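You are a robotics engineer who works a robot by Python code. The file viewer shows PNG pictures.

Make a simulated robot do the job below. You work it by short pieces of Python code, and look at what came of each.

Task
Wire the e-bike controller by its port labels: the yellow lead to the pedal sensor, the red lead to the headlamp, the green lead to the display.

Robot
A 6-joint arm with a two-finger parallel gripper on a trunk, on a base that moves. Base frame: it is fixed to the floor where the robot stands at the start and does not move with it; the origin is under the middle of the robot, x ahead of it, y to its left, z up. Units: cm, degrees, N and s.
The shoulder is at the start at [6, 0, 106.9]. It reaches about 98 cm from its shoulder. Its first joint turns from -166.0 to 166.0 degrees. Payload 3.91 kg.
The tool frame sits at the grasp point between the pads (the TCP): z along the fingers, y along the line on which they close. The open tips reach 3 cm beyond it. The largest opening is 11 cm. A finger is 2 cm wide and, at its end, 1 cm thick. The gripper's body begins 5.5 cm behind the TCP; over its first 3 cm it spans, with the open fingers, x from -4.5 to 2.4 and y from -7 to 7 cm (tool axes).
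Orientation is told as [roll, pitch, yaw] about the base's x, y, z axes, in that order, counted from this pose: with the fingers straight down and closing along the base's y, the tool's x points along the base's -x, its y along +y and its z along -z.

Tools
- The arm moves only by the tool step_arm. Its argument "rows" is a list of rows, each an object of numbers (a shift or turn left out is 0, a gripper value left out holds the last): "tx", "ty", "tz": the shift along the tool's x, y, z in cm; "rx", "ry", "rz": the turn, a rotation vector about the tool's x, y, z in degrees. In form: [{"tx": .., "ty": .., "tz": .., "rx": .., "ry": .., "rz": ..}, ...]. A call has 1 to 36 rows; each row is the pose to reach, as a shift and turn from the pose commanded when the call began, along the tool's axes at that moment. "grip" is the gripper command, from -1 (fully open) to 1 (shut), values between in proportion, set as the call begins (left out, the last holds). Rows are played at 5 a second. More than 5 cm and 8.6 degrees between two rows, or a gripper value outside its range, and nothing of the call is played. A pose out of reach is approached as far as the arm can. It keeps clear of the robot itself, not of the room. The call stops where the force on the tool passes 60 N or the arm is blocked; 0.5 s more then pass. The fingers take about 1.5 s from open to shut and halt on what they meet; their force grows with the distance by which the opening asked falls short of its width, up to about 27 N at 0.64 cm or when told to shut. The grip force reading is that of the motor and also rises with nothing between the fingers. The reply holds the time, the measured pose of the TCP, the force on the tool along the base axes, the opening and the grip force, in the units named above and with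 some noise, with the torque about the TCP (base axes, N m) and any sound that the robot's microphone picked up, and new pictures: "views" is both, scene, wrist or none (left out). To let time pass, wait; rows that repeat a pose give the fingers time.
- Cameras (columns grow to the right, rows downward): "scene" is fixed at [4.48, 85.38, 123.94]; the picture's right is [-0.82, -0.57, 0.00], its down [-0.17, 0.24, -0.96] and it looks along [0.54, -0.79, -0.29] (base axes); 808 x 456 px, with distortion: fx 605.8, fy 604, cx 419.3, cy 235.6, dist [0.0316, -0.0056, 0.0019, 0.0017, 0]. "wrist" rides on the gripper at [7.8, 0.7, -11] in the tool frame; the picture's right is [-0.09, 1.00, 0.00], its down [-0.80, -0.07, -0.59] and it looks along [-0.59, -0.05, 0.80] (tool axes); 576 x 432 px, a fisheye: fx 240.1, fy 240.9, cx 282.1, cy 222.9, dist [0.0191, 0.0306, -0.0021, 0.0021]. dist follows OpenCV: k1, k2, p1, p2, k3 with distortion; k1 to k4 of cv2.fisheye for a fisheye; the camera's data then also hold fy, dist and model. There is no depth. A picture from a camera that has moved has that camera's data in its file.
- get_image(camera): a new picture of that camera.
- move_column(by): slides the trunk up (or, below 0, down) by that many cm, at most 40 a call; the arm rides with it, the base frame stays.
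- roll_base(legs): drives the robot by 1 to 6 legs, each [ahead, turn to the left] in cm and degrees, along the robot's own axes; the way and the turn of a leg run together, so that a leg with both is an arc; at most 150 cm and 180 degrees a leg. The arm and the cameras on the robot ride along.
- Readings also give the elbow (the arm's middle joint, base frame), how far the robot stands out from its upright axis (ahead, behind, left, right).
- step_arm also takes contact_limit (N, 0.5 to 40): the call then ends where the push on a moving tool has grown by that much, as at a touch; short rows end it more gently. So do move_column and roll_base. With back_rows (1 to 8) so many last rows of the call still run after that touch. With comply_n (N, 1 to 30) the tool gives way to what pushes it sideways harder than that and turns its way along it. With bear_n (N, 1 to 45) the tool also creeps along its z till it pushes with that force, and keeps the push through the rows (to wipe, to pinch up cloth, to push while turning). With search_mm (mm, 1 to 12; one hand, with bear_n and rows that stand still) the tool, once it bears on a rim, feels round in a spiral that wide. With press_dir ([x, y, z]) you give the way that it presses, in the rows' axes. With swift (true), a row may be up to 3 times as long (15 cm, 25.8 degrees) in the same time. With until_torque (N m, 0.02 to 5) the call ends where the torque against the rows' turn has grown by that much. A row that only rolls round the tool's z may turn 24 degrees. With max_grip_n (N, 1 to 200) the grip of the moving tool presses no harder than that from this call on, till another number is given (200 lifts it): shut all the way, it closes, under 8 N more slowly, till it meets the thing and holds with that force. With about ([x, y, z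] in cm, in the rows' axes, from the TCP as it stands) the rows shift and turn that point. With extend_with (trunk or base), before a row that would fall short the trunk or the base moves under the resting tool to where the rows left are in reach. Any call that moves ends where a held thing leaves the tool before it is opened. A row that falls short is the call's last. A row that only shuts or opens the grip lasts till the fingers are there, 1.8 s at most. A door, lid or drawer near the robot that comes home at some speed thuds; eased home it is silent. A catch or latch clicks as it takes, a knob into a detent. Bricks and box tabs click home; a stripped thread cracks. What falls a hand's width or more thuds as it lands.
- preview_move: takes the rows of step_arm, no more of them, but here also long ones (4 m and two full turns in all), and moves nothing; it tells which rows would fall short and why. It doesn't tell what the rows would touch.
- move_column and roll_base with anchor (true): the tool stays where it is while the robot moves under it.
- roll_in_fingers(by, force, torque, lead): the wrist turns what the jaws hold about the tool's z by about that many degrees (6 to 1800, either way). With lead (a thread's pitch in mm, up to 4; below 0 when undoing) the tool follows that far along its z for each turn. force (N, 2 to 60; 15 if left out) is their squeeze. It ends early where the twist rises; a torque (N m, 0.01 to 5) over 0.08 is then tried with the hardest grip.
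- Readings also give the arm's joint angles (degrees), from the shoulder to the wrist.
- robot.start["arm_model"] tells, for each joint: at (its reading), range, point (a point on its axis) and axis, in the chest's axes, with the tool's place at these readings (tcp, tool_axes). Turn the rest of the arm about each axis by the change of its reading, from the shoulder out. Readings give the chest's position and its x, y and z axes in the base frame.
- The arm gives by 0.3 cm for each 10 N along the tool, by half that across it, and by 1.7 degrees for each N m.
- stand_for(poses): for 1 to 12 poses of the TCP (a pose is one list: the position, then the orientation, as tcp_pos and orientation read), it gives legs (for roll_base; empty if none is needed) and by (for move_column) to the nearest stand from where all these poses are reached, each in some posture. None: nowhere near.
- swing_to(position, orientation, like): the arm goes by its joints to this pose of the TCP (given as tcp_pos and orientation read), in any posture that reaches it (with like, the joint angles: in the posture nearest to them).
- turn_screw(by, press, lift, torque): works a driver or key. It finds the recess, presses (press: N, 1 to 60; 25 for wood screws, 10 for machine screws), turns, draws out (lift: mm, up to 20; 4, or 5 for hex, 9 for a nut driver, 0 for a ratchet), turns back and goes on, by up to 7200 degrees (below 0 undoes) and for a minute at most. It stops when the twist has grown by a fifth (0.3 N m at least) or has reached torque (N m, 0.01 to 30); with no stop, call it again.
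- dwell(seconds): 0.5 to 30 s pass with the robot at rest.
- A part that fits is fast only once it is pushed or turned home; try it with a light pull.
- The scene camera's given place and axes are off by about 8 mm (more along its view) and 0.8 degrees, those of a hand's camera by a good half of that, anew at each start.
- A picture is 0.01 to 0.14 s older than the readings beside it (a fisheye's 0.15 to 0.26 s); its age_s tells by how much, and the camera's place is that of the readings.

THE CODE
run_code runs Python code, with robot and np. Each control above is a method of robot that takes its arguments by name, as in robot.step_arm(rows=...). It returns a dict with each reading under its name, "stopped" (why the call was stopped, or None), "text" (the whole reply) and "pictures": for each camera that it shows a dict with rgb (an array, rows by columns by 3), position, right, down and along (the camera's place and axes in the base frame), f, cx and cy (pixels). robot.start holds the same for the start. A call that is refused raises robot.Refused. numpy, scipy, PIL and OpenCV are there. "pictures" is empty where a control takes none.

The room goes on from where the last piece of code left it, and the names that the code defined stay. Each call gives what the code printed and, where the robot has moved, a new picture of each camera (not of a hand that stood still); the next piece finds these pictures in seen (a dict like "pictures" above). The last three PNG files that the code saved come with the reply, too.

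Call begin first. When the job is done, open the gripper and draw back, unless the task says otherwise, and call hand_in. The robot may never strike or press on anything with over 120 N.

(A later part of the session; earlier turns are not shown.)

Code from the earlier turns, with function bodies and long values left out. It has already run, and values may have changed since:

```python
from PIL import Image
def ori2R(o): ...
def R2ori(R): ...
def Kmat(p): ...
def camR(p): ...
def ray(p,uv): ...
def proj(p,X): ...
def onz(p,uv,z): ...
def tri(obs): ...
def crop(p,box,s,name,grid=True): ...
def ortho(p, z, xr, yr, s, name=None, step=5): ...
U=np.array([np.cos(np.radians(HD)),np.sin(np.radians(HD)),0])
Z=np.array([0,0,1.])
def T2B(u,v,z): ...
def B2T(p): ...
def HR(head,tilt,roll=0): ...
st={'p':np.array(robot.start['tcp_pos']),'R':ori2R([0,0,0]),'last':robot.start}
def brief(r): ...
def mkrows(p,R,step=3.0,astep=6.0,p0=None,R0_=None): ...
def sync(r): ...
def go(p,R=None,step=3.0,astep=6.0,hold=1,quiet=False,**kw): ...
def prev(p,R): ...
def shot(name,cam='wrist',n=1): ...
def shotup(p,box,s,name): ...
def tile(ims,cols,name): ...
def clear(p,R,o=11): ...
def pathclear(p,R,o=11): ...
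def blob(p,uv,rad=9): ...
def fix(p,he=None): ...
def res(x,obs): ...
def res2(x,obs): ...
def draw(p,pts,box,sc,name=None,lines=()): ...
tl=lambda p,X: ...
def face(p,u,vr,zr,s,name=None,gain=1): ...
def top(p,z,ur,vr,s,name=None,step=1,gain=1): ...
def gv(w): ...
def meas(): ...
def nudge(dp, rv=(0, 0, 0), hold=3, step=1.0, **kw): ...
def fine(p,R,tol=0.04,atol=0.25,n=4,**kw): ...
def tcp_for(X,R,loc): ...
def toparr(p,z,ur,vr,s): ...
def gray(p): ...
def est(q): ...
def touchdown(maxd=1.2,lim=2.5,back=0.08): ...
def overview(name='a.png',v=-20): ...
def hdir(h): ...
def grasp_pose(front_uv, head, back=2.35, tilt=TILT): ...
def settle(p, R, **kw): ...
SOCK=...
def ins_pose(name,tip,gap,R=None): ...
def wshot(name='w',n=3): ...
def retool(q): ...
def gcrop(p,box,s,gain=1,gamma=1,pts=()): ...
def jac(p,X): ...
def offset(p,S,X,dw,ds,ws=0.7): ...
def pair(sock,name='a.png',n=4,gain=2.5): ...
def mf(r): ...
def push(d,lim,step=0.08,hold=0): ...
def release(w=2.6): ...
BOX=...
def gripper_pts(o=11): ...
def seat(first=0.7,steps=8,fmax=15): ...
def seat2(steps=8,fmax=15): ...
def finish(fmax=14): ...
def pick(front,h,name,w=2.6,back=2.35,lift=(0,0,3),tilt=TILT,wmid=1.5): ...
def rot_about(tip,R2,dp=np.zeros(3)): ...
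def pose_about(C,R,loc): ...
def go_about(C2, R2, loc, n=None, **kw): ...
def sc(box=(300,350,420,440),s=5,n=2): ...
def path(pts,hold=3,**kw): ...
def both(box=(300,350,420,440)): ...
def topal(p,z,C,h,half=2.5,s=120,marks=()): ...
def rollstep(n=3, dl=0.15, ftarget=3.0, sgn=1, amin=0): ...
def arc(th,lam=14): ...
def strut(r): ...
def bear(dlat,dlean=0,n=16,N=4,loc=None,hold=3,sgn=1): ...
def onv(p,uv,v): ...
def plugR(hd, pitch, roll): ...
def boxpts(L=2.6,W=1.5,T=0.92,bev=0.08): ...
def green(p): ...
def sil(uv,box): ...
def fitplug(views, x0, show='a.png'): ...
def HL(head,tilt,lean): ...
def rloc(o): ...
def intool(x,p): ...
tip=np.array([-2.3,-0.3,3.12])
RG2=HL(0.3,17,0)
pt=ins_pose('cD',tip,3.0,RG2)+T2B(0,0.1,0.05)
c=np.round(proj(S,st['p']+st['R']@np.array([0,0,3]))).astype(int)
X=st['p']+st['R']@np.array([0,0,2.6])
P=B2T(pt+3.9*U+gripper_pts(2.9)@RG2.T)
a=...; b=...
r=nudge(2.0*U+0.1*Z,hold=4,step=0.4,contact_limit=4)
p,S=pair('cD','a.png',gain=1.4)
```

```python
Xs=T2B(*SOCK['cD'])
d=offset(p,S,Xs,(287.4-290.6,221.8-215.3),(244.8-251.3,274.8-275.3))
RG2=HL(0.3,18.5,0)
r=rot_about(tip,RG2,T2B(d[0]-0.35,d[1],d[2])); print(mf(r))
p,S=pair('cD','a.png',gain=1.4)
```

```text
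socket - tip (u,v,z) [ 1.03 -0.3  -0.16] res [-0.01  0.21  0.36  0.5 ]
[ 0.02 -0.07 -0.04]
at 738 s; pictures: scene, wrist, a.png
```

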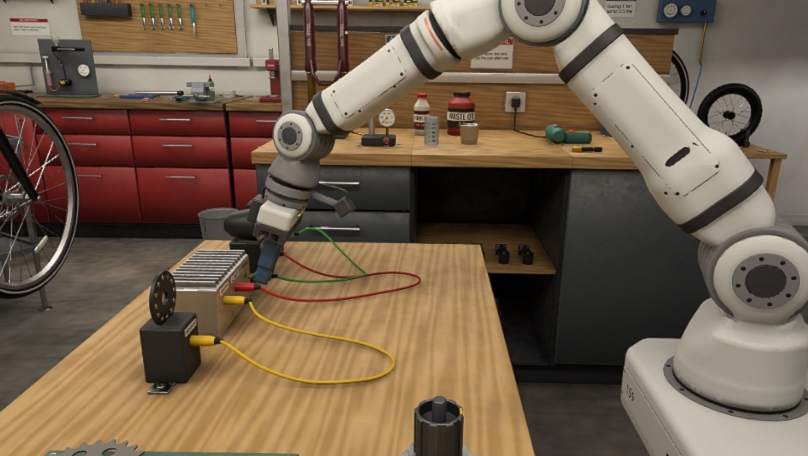

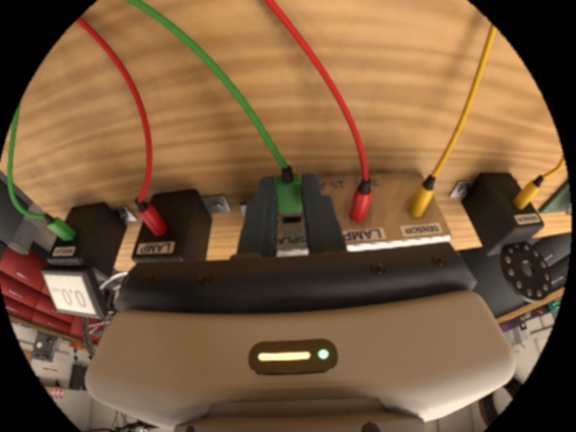

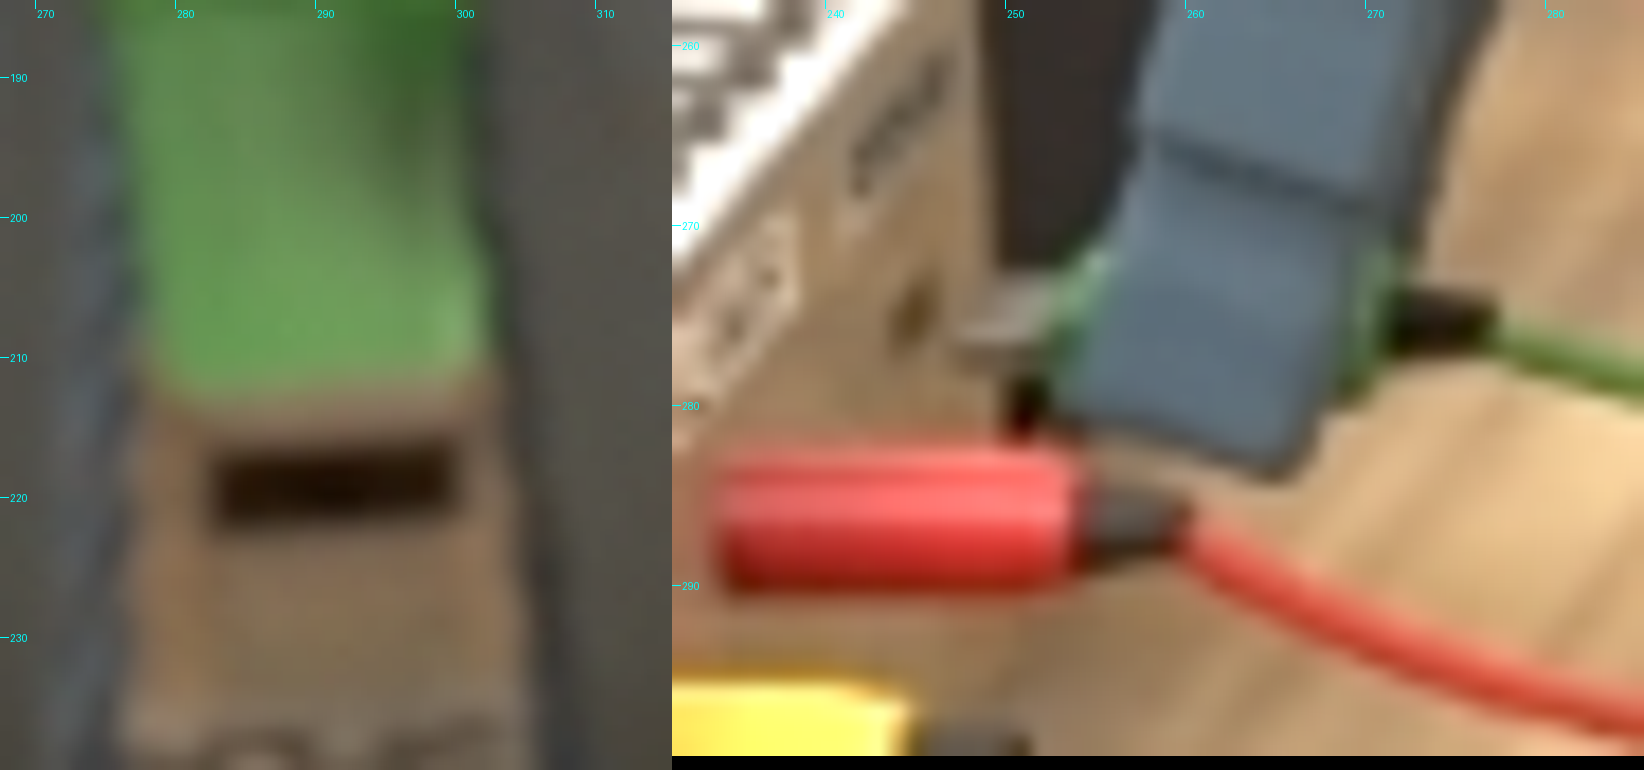

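```python
d=offset(p,S,Xs,(0.5,5.5),(-3.8,-0.8))
r=nudge(T2B(d[0]-0.15,d[1],d[2]),hold=4,step=0.15,contact_limit=4); print(mf(r))
p,S=pair('cD','a.png',gain=1.4)
```

```text
socket - tip (u,v,z) [ 0.56 -0.    0.1 ] res [-0.    0.05  0.09  0.13]
[-1.38  0.02 -1.28]
at 739 s; pictures: scene, wrist, a.png
```

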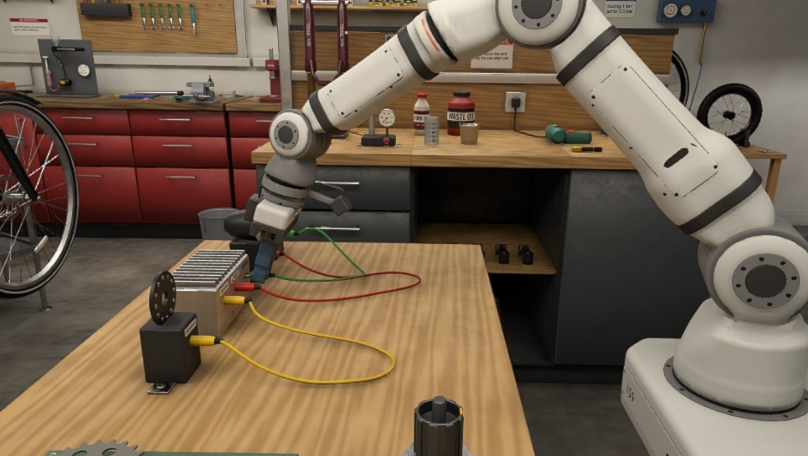

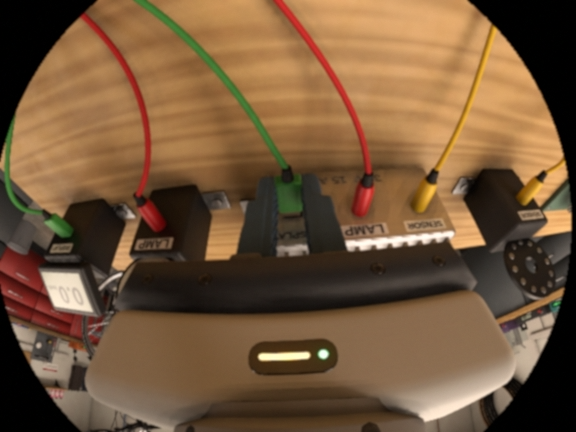

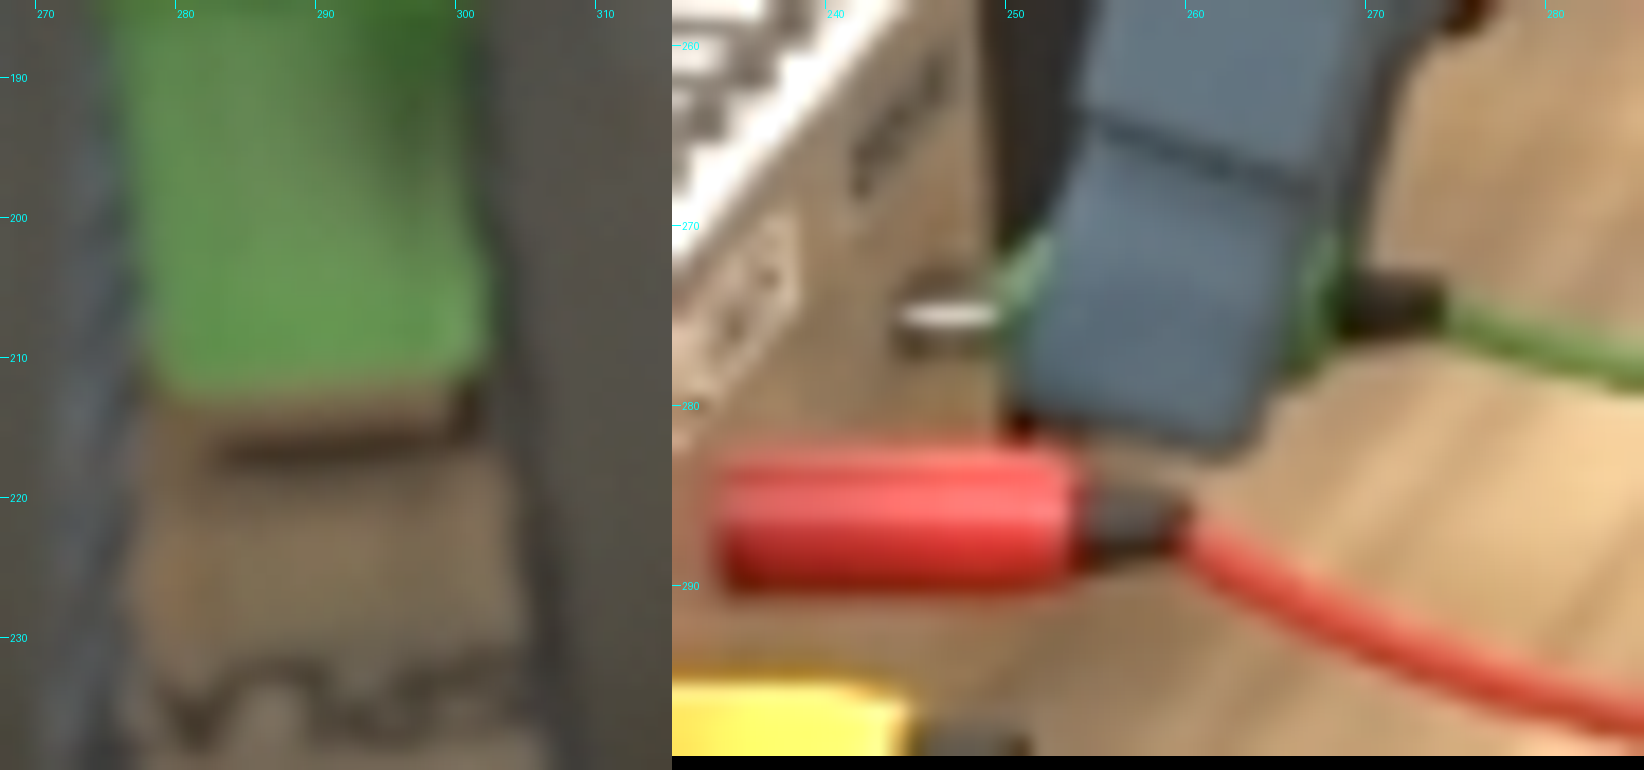

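```python
r=nudge(T2B(-0.15,0,0),hold=1,step=0.1)
r=nudge(T2B(0,0.08,0.06),hold=3,step=0.1); print(mf(r),B2T(st['p']))
p,S=pair('cD','b.png',gain=1.4)
r=push(0.5,5,step=0.05)
p,S=pair('cD','a.png',gain=1.4)
```

```text
[-0.43 -0.22  0.44] [ 76.05 -18.49  91.93]
t 742.3 stop: stopped in row 3: the force on the tool changed by as much as was asked; the commanded pose now lies on the row's line, as far along as the tool got | tcpT [ 76.21 -18.27  91.76] ori [0.0, -18.5, 33.7] | F(T) [-0.19 -0.11  1.  ] M [0.0, -0.02, 0.0] open 1.5 gf 26.7 | j [16.7, 37.1, 0.0, 86.3, 8.2, 39.0, -22.2]
    joints allow a turn about the tool's z of [190.0, -150.0]
    stopped in row 3 the force on the tool changed by as much as was asked; the commanded pose now lies on the row's line, as far along as the tool got
   err [-0.34  0.22 -0.17] [ 0. -0.  0.]
push 0.5 stopped tcp [ 76.21 -18.27  91.76] F [-0.47  0.14  0.9 ] M [0.0, -0.01, -0.02] open 1.5 []
at 743 s; pictures: scene, wrist, b.png, a.png
```

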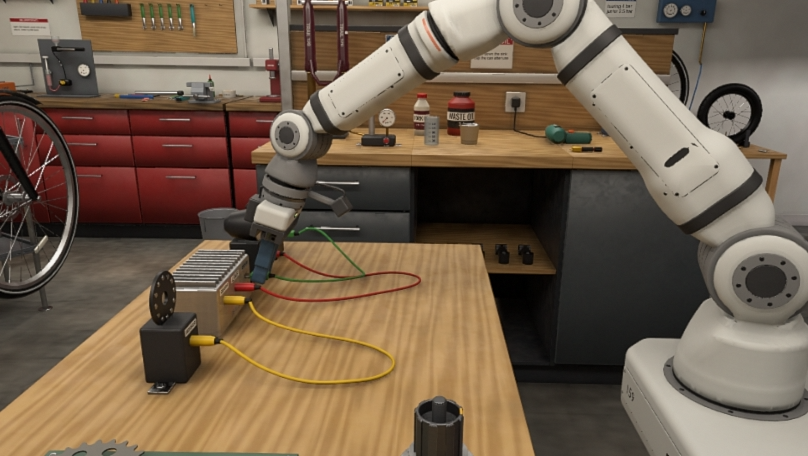

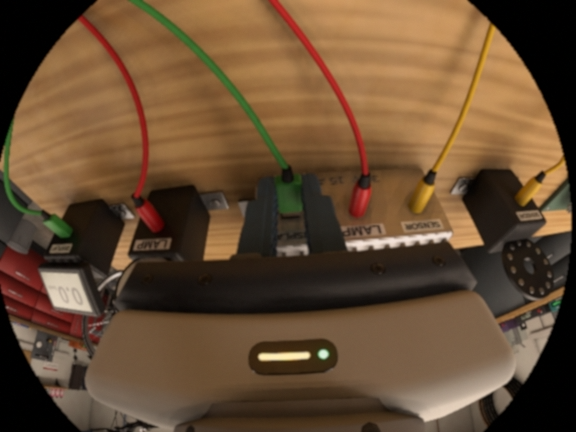

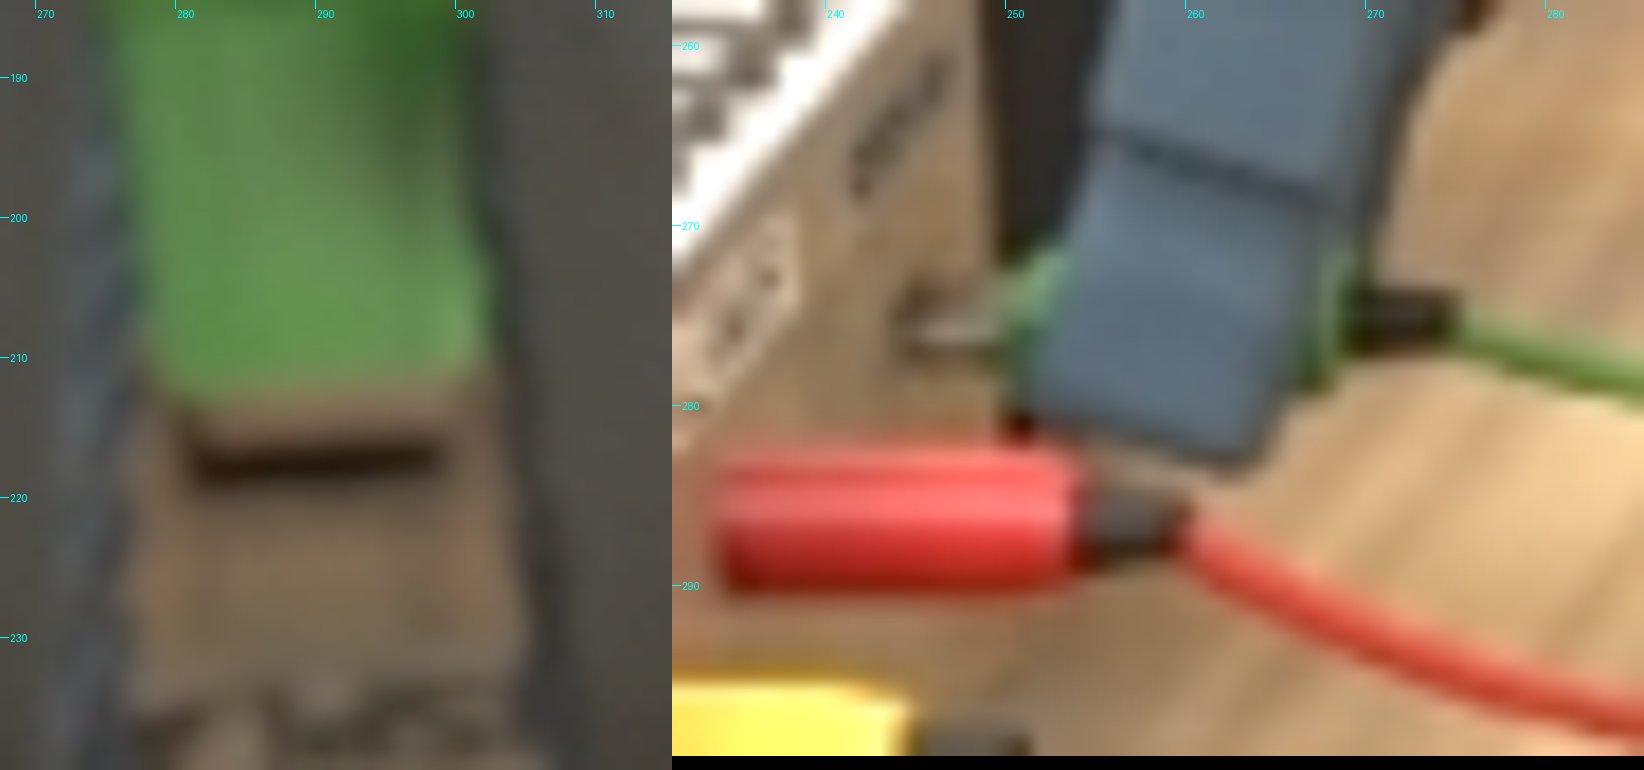

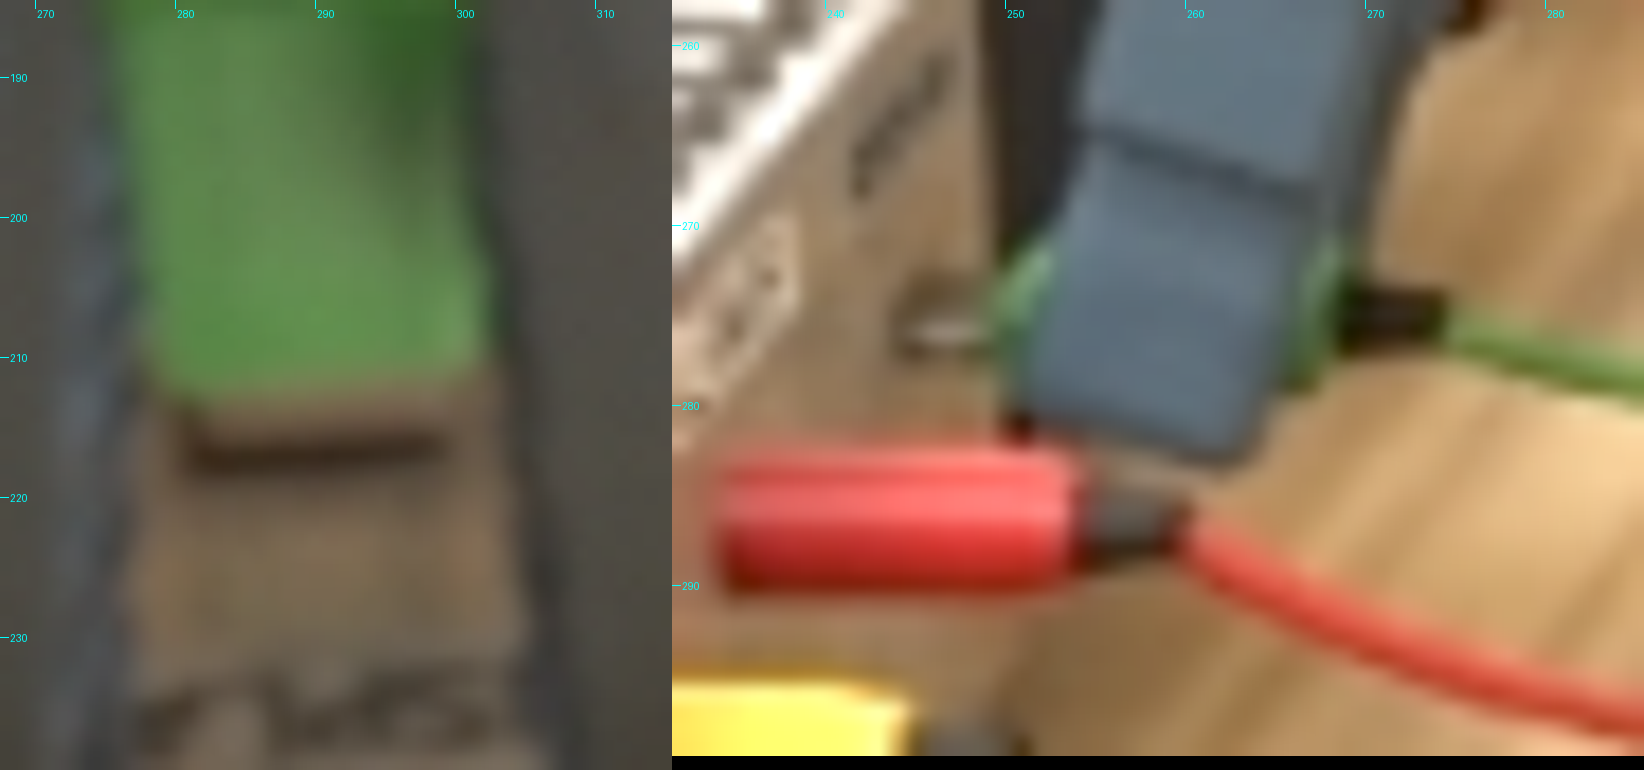

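```python
r=nudge(T2B(-0.18,0,0),hold=1,step=0.1)
r=nudge(T2B(0,-0.04,0.11),hold=4,step=0.1); print(mf(r),B2T(st['p']))
p,S=pair('cD','b.png',gain=1.4)
r=push(0.5,5,step=0.05)
p,S=pair('cD','a.png',gain=1.4)
```

```text
[-0.1  -0.31 -0.08] [ 76.03 -18.53  92.04]
push 0.5 free tcp [ 76.35 -18.51  91.95] F [-2.67 -1.31 -3.82] M [-0.1, 0.13, -0.03] open 1.5 []
at 748 s; pictures: scene, wrist, b.png, a.png
```

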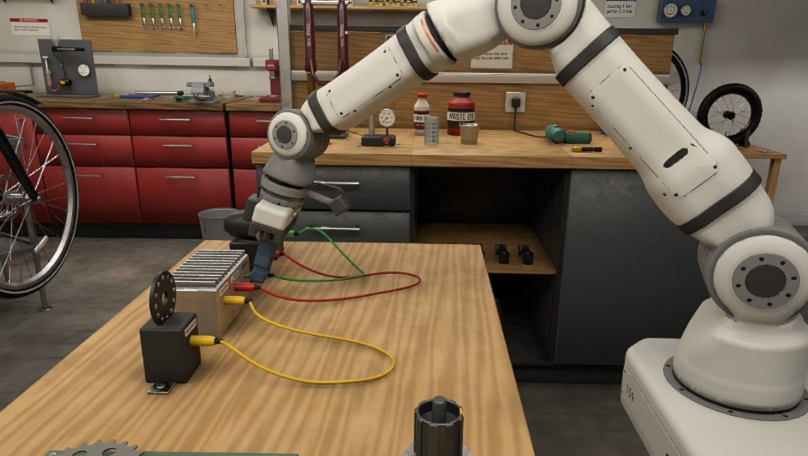

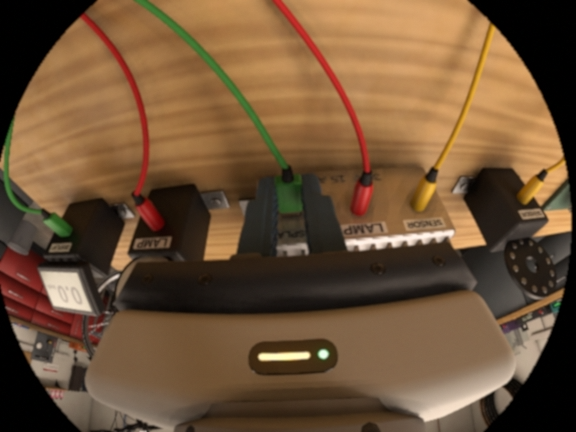

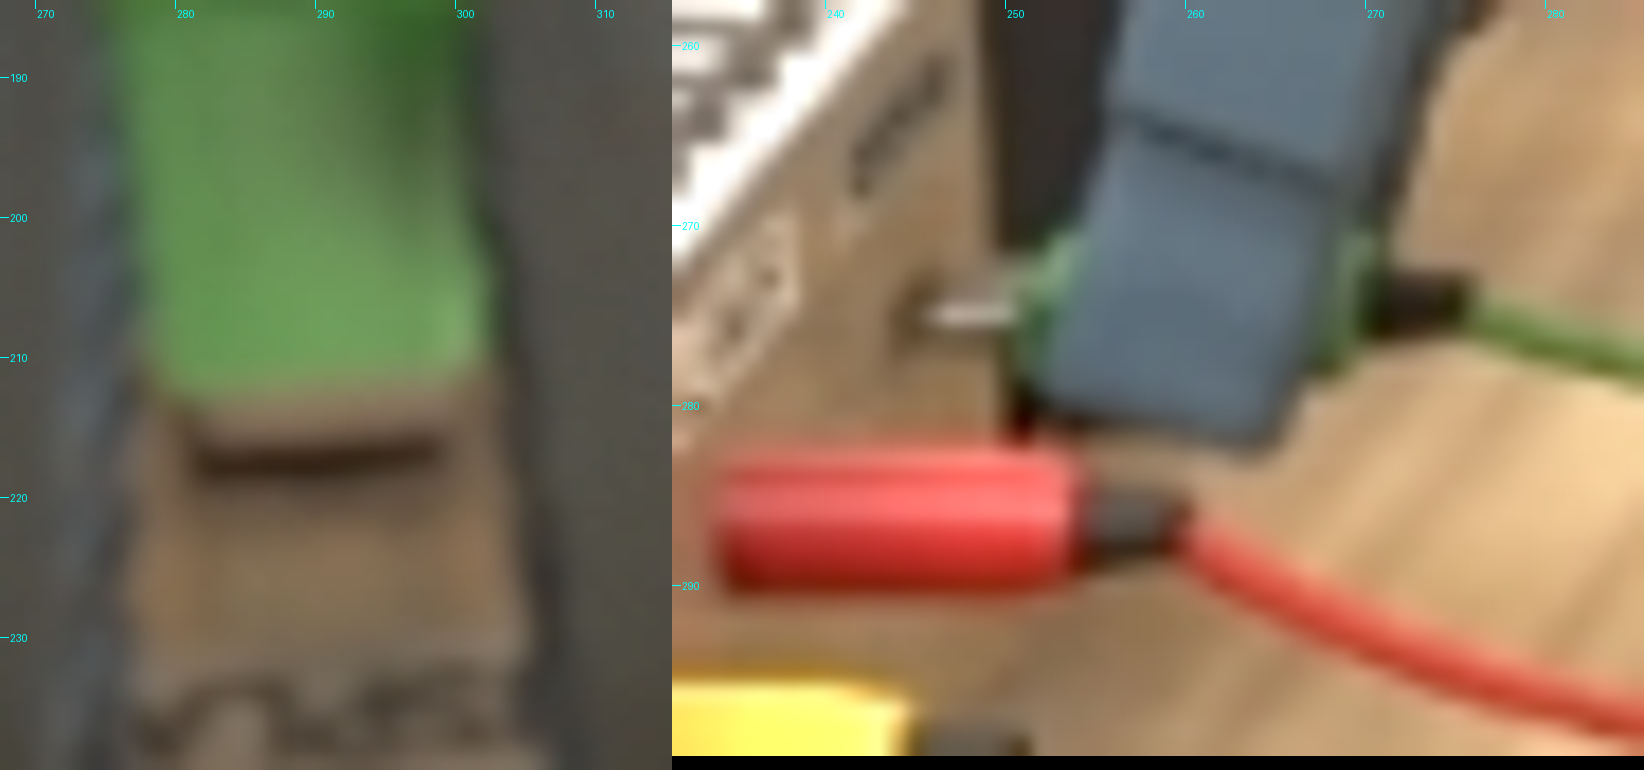

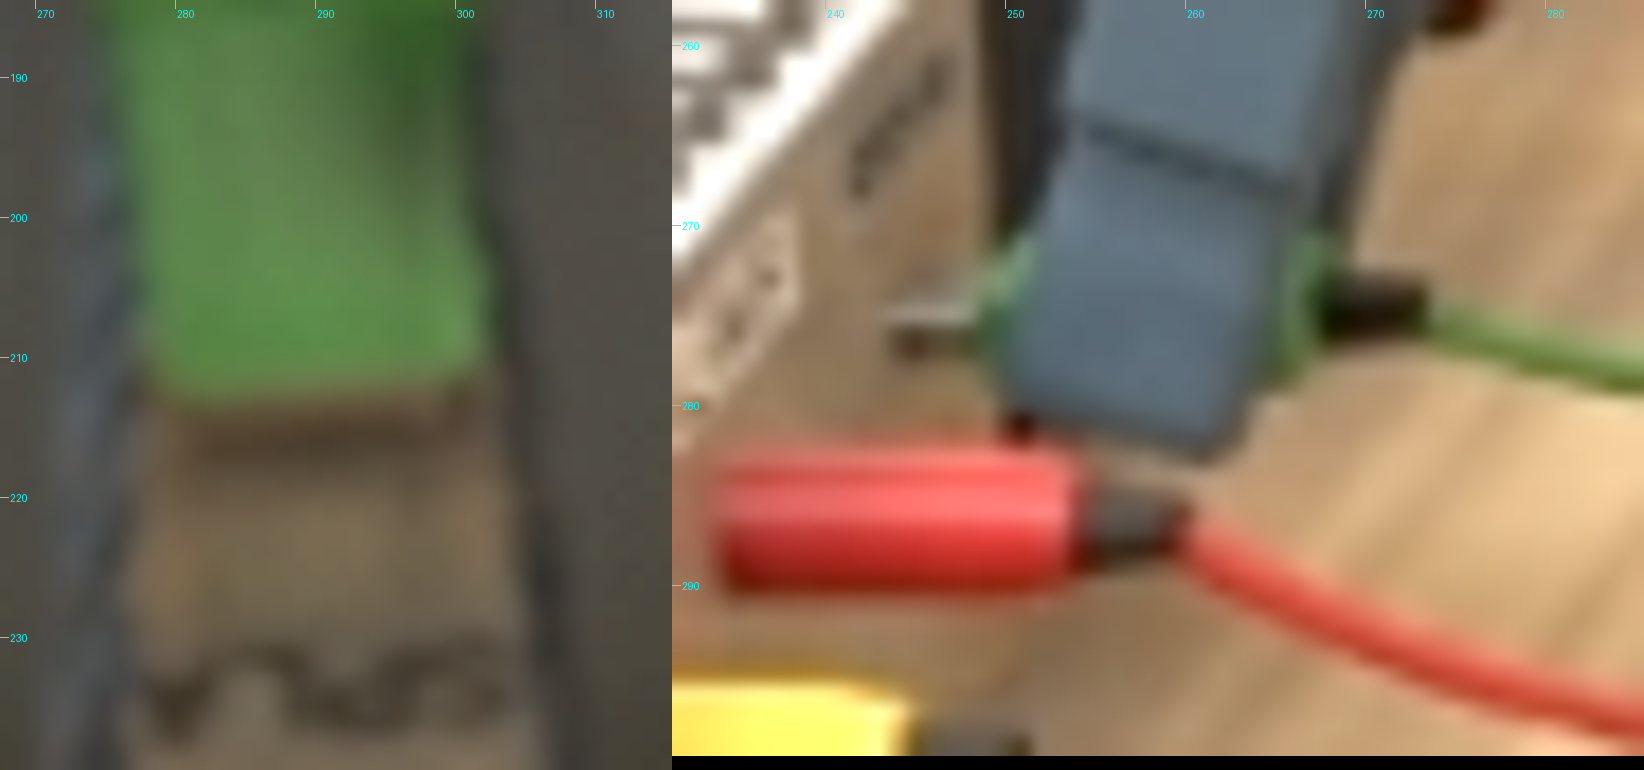

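```python
r=nudge(T2B(0,-0.02,-0.07),hold=3,step=0.1); print(mf(r))
ok=seat2(6); print(ok)
p,S=pair('cD','a.png',gain=1.4)
```

```text
[-2.4  -1.19 -3.6 ]
push 0.25 free tcp [ 76.62 -18.41  91.84] F [-5.8  -0.99 -3.88] M [-0.12, 0.19, -0.04] open 1.5 []
push 0.25 free tcp [ 76.67 -18.39  91.89] F [-9.41  0.19 -2.3 ] M [-0.19, 0.27, -0.01] open 1.5 []
push 0.25 free tcp [ 76.93 -18.42  91.92] F [-9.22  0.01 -2.35] M [-0.12, 0.23, 0.02] open 1.5 []
push 0.25 free tcp [ 77.24 -18.39  91.89] F [-11.82   2.63  -4.03] M [-0.16, 0.31, 0.09] open 1.5 [('heard', 'snap')]
True
at 755 s; pictures: scene, wrist, a.png
```

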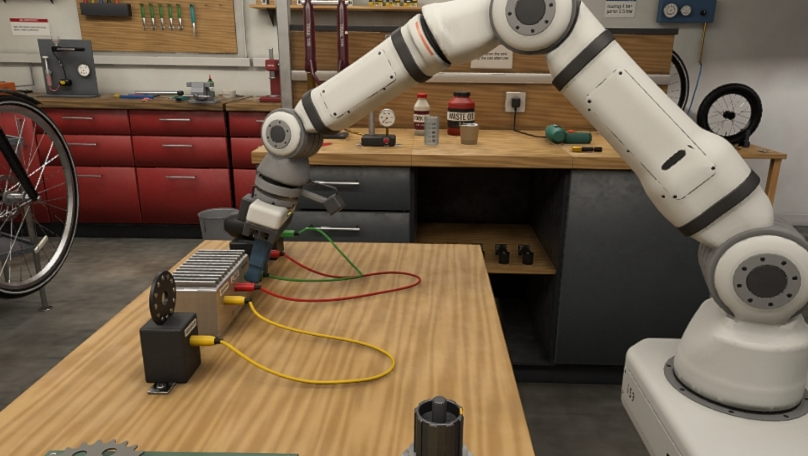

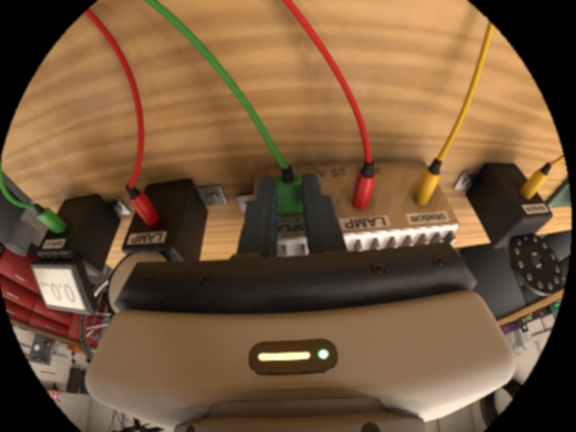

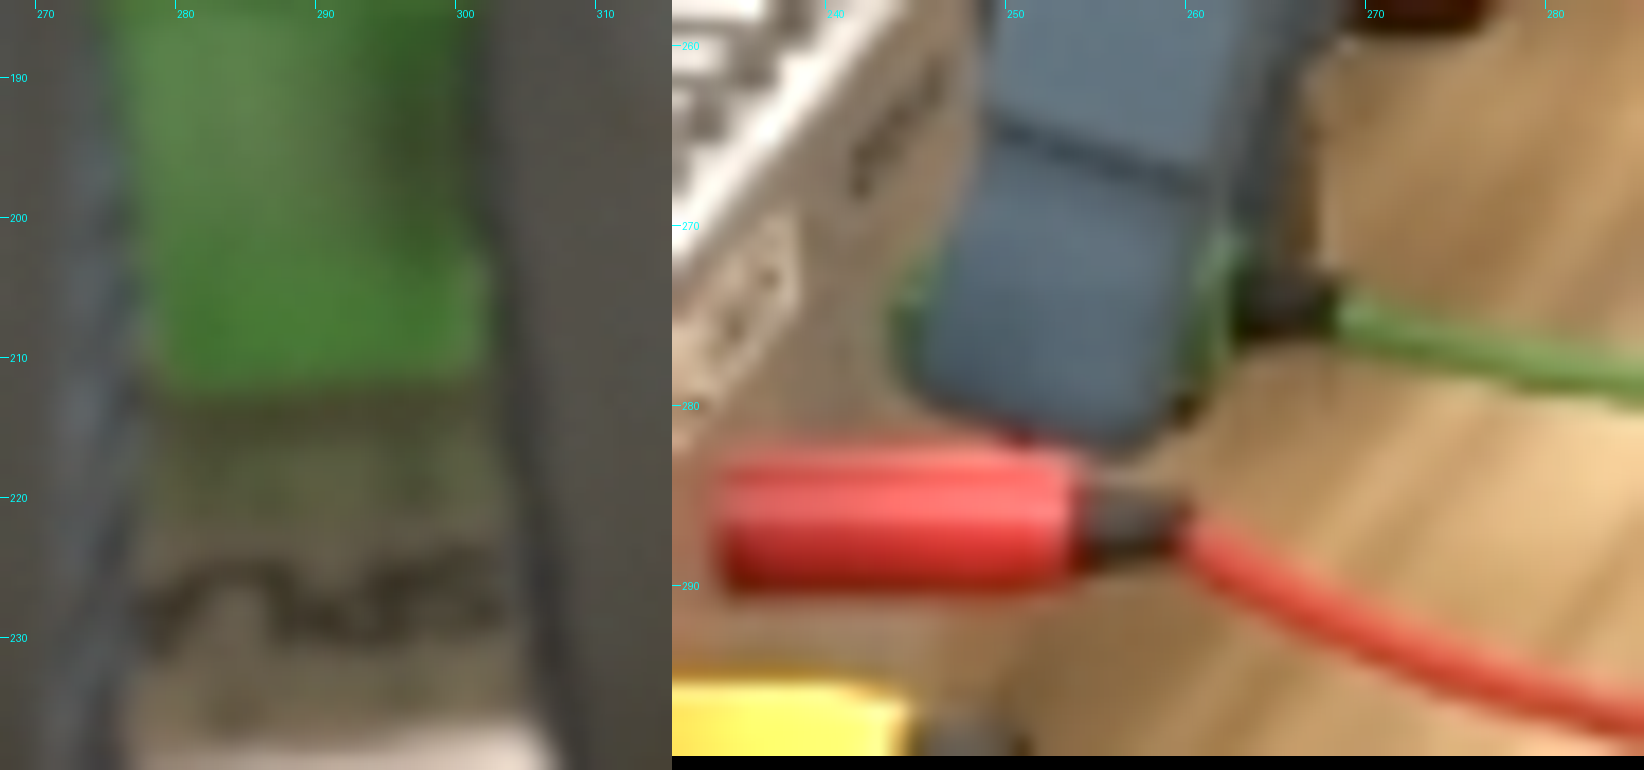

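```python
r=nudge(T2B(0,0.02,-0.04),hold=2,step=0.1)
finish(16)
p,S=pair('cD','a.png',gain=1.4)
```

```text
push 0.15 free tcp [ 77.25 -18.38  91.89] F [-14.02   0.51  -2.3 ] M [-0.17, 0.35, 0.03] open 1.5 []
push 0.15 free tcp [ 77.26 -18.39  91.9 ] F [-16.52   0.76  -2.62] M [-0.17, 0.33, 0.07] open 1.5 []
push -0.15 free tcp [ 77.25 -18.38  91.89] F [-14.35   1.18  -3.04] M [-0.18, 0.3, 0.02] open 1.5 []
push -0.15 free tcp [ 77.24 -18.38  91.87] F [-9.35  0.69 -1.36] M [-0.16, 0.17, 0.06] open 1.5 []
push -0.15 free tcp [ 77.23 -18.37  91.86] F [-6.52 -1.53 -0.98] M [-0.11, 0.11, -0.01] open 1.5 []
push -0.15 free tcp [ 77.23 -18.36  91.85] F [-1.44 -1.88 -2.41] M [-0.1, 0.04, -0.02] open 1.5 []
push -0.15 free tcp [ 77.22 -18.37  91.85] F [ 1.54 -0.35 -1.95] M [0.05, -0.05, 0.03] open 1.5 []
push -0.15 free tcp [ 77.13 -18.41  91.77] F [ 6.44  0.39 -1.89] M [0.06, -0.1, -0.03] open 1.5 []
pull 6.438175438568111 gave 0.12
push 0.35 free tcp [ 77.16 -18.41  91.81] F [-3.08  0.05 -3.3 ] M [-0.08, 0.14, 0.02] open 1.5 []
push -0.2 free tcp [ 77.14 -18.42  91.79] F [ 2.02 -0.1  -1.48] M [-0.01, -0.02, -0.03] open 1.5 []
at 768 s; pictures: scene, wrist, a.png
```

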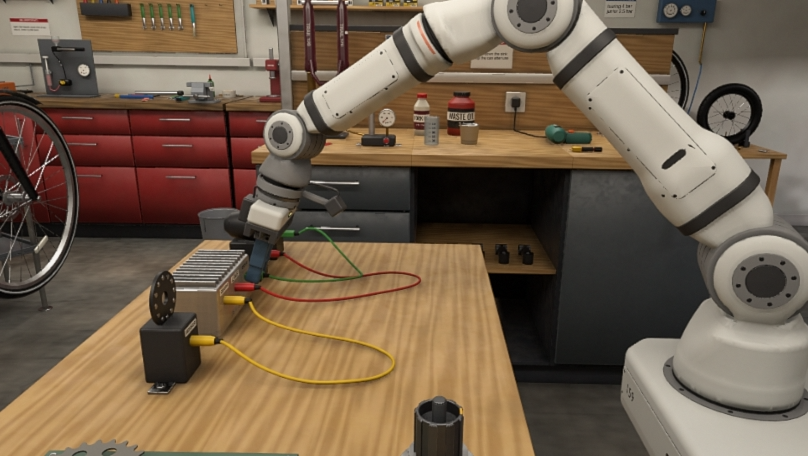

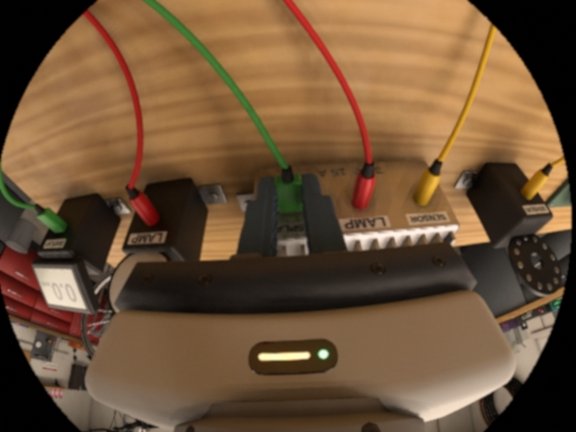

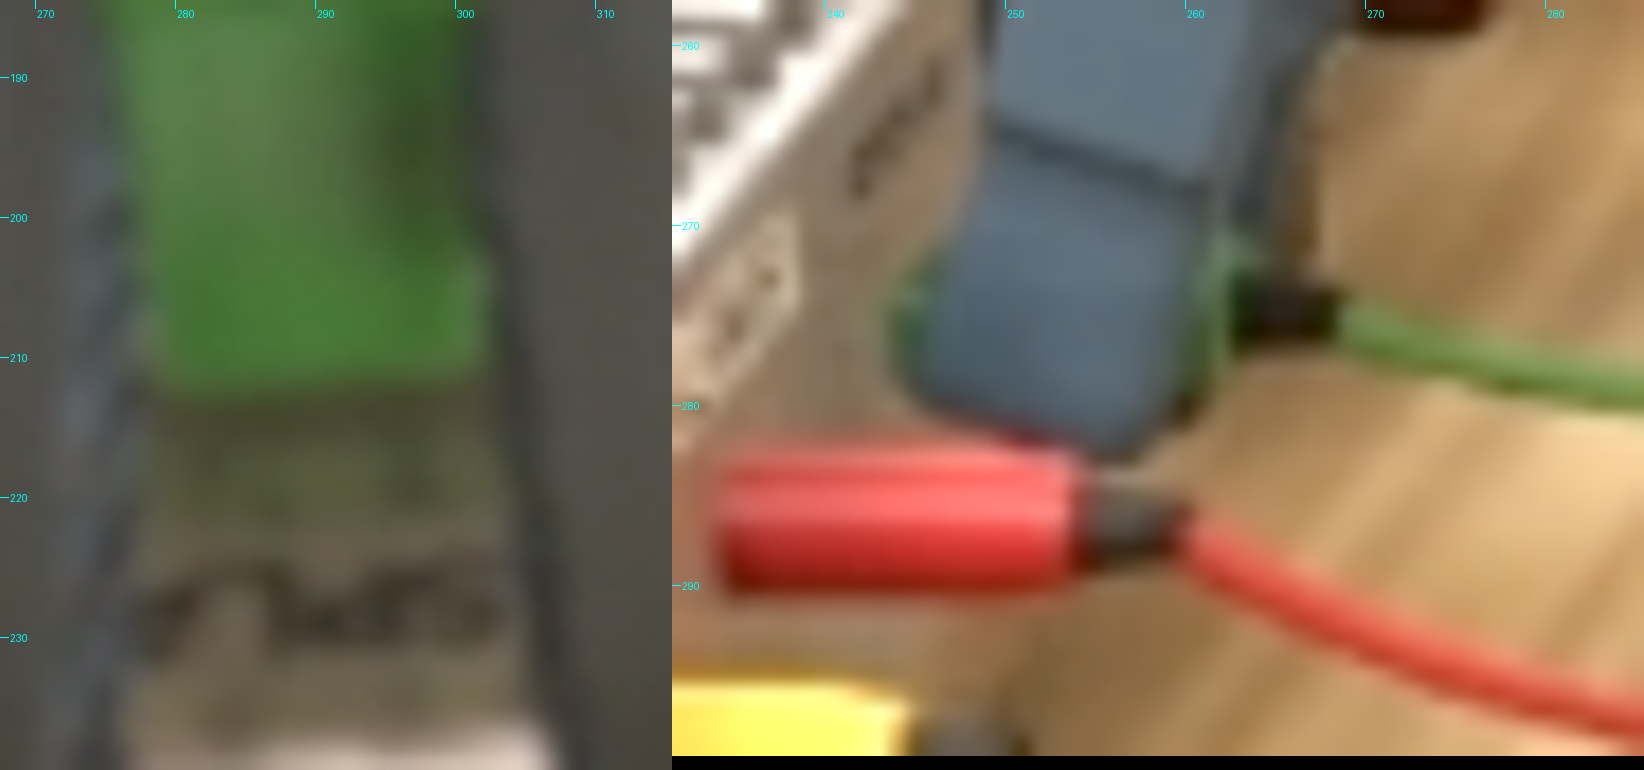

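```python
r=push(0.3,20); r=push(0.25,20); r=push(-0.42,25)
release(2.9)
r=go(T2B(68,-18.5,101),HL(0,25,0),hold=4,step=1,astep=3,grip=gv(6))
p=wshot('e1',n=4); S=shot('S','scene',n=4)
crop(S,(140,185,440,400),6,'a.png')
Image.fromarray(p['rgb']).crop((0,60,576,300)).resize((1728,720),Image.BICUBIC).save('b.png')
```

```text
push 0.3 free tcp [ 77.16 -18.41  91.81] F [-5.81  0.37 -1.22] M [-0.1, 0.15, 0.03] open 1.5 []
push 0.25 free tcp [ 77.17 -18.41  91.82] F [-13.97   0.65   0.06] M [-0.12, 0.28, 0.01] open 1.5 []
push -0.42 free tcp [ 77.15 -18.41  91.79] F [-2.89  0.2  -0.02] M [-0.03, 0.02, 0.03] open 1.5 []
open 2.89 F [-0.39 -0.1   0.2 ]
F [ 0.02 -0.11 -0.26] None
t 779.4 stop: None | tcpT [ 68.04 -18.22 100.9 ] ori [0.1, -25.2, 33.3] | F(T) [-0.14 -0.39  0.7 ] M [-0.02, 0.01, -0.04] open 6.03 gf 0.0 | j [20.0, 19.0, 0.0, 102.3, 14.2, 35.6, -29.6]
    mean force [-0.05, -0.05, 0.04]
    joints allow a turn about the tool's z of [200.0, -140.0]
   err [ 0.04  0.28 -0.1 ] [ 0.19 -0.12 -0.06]
at 779 s; pictures: scene, wrist, a.png, b.png
```

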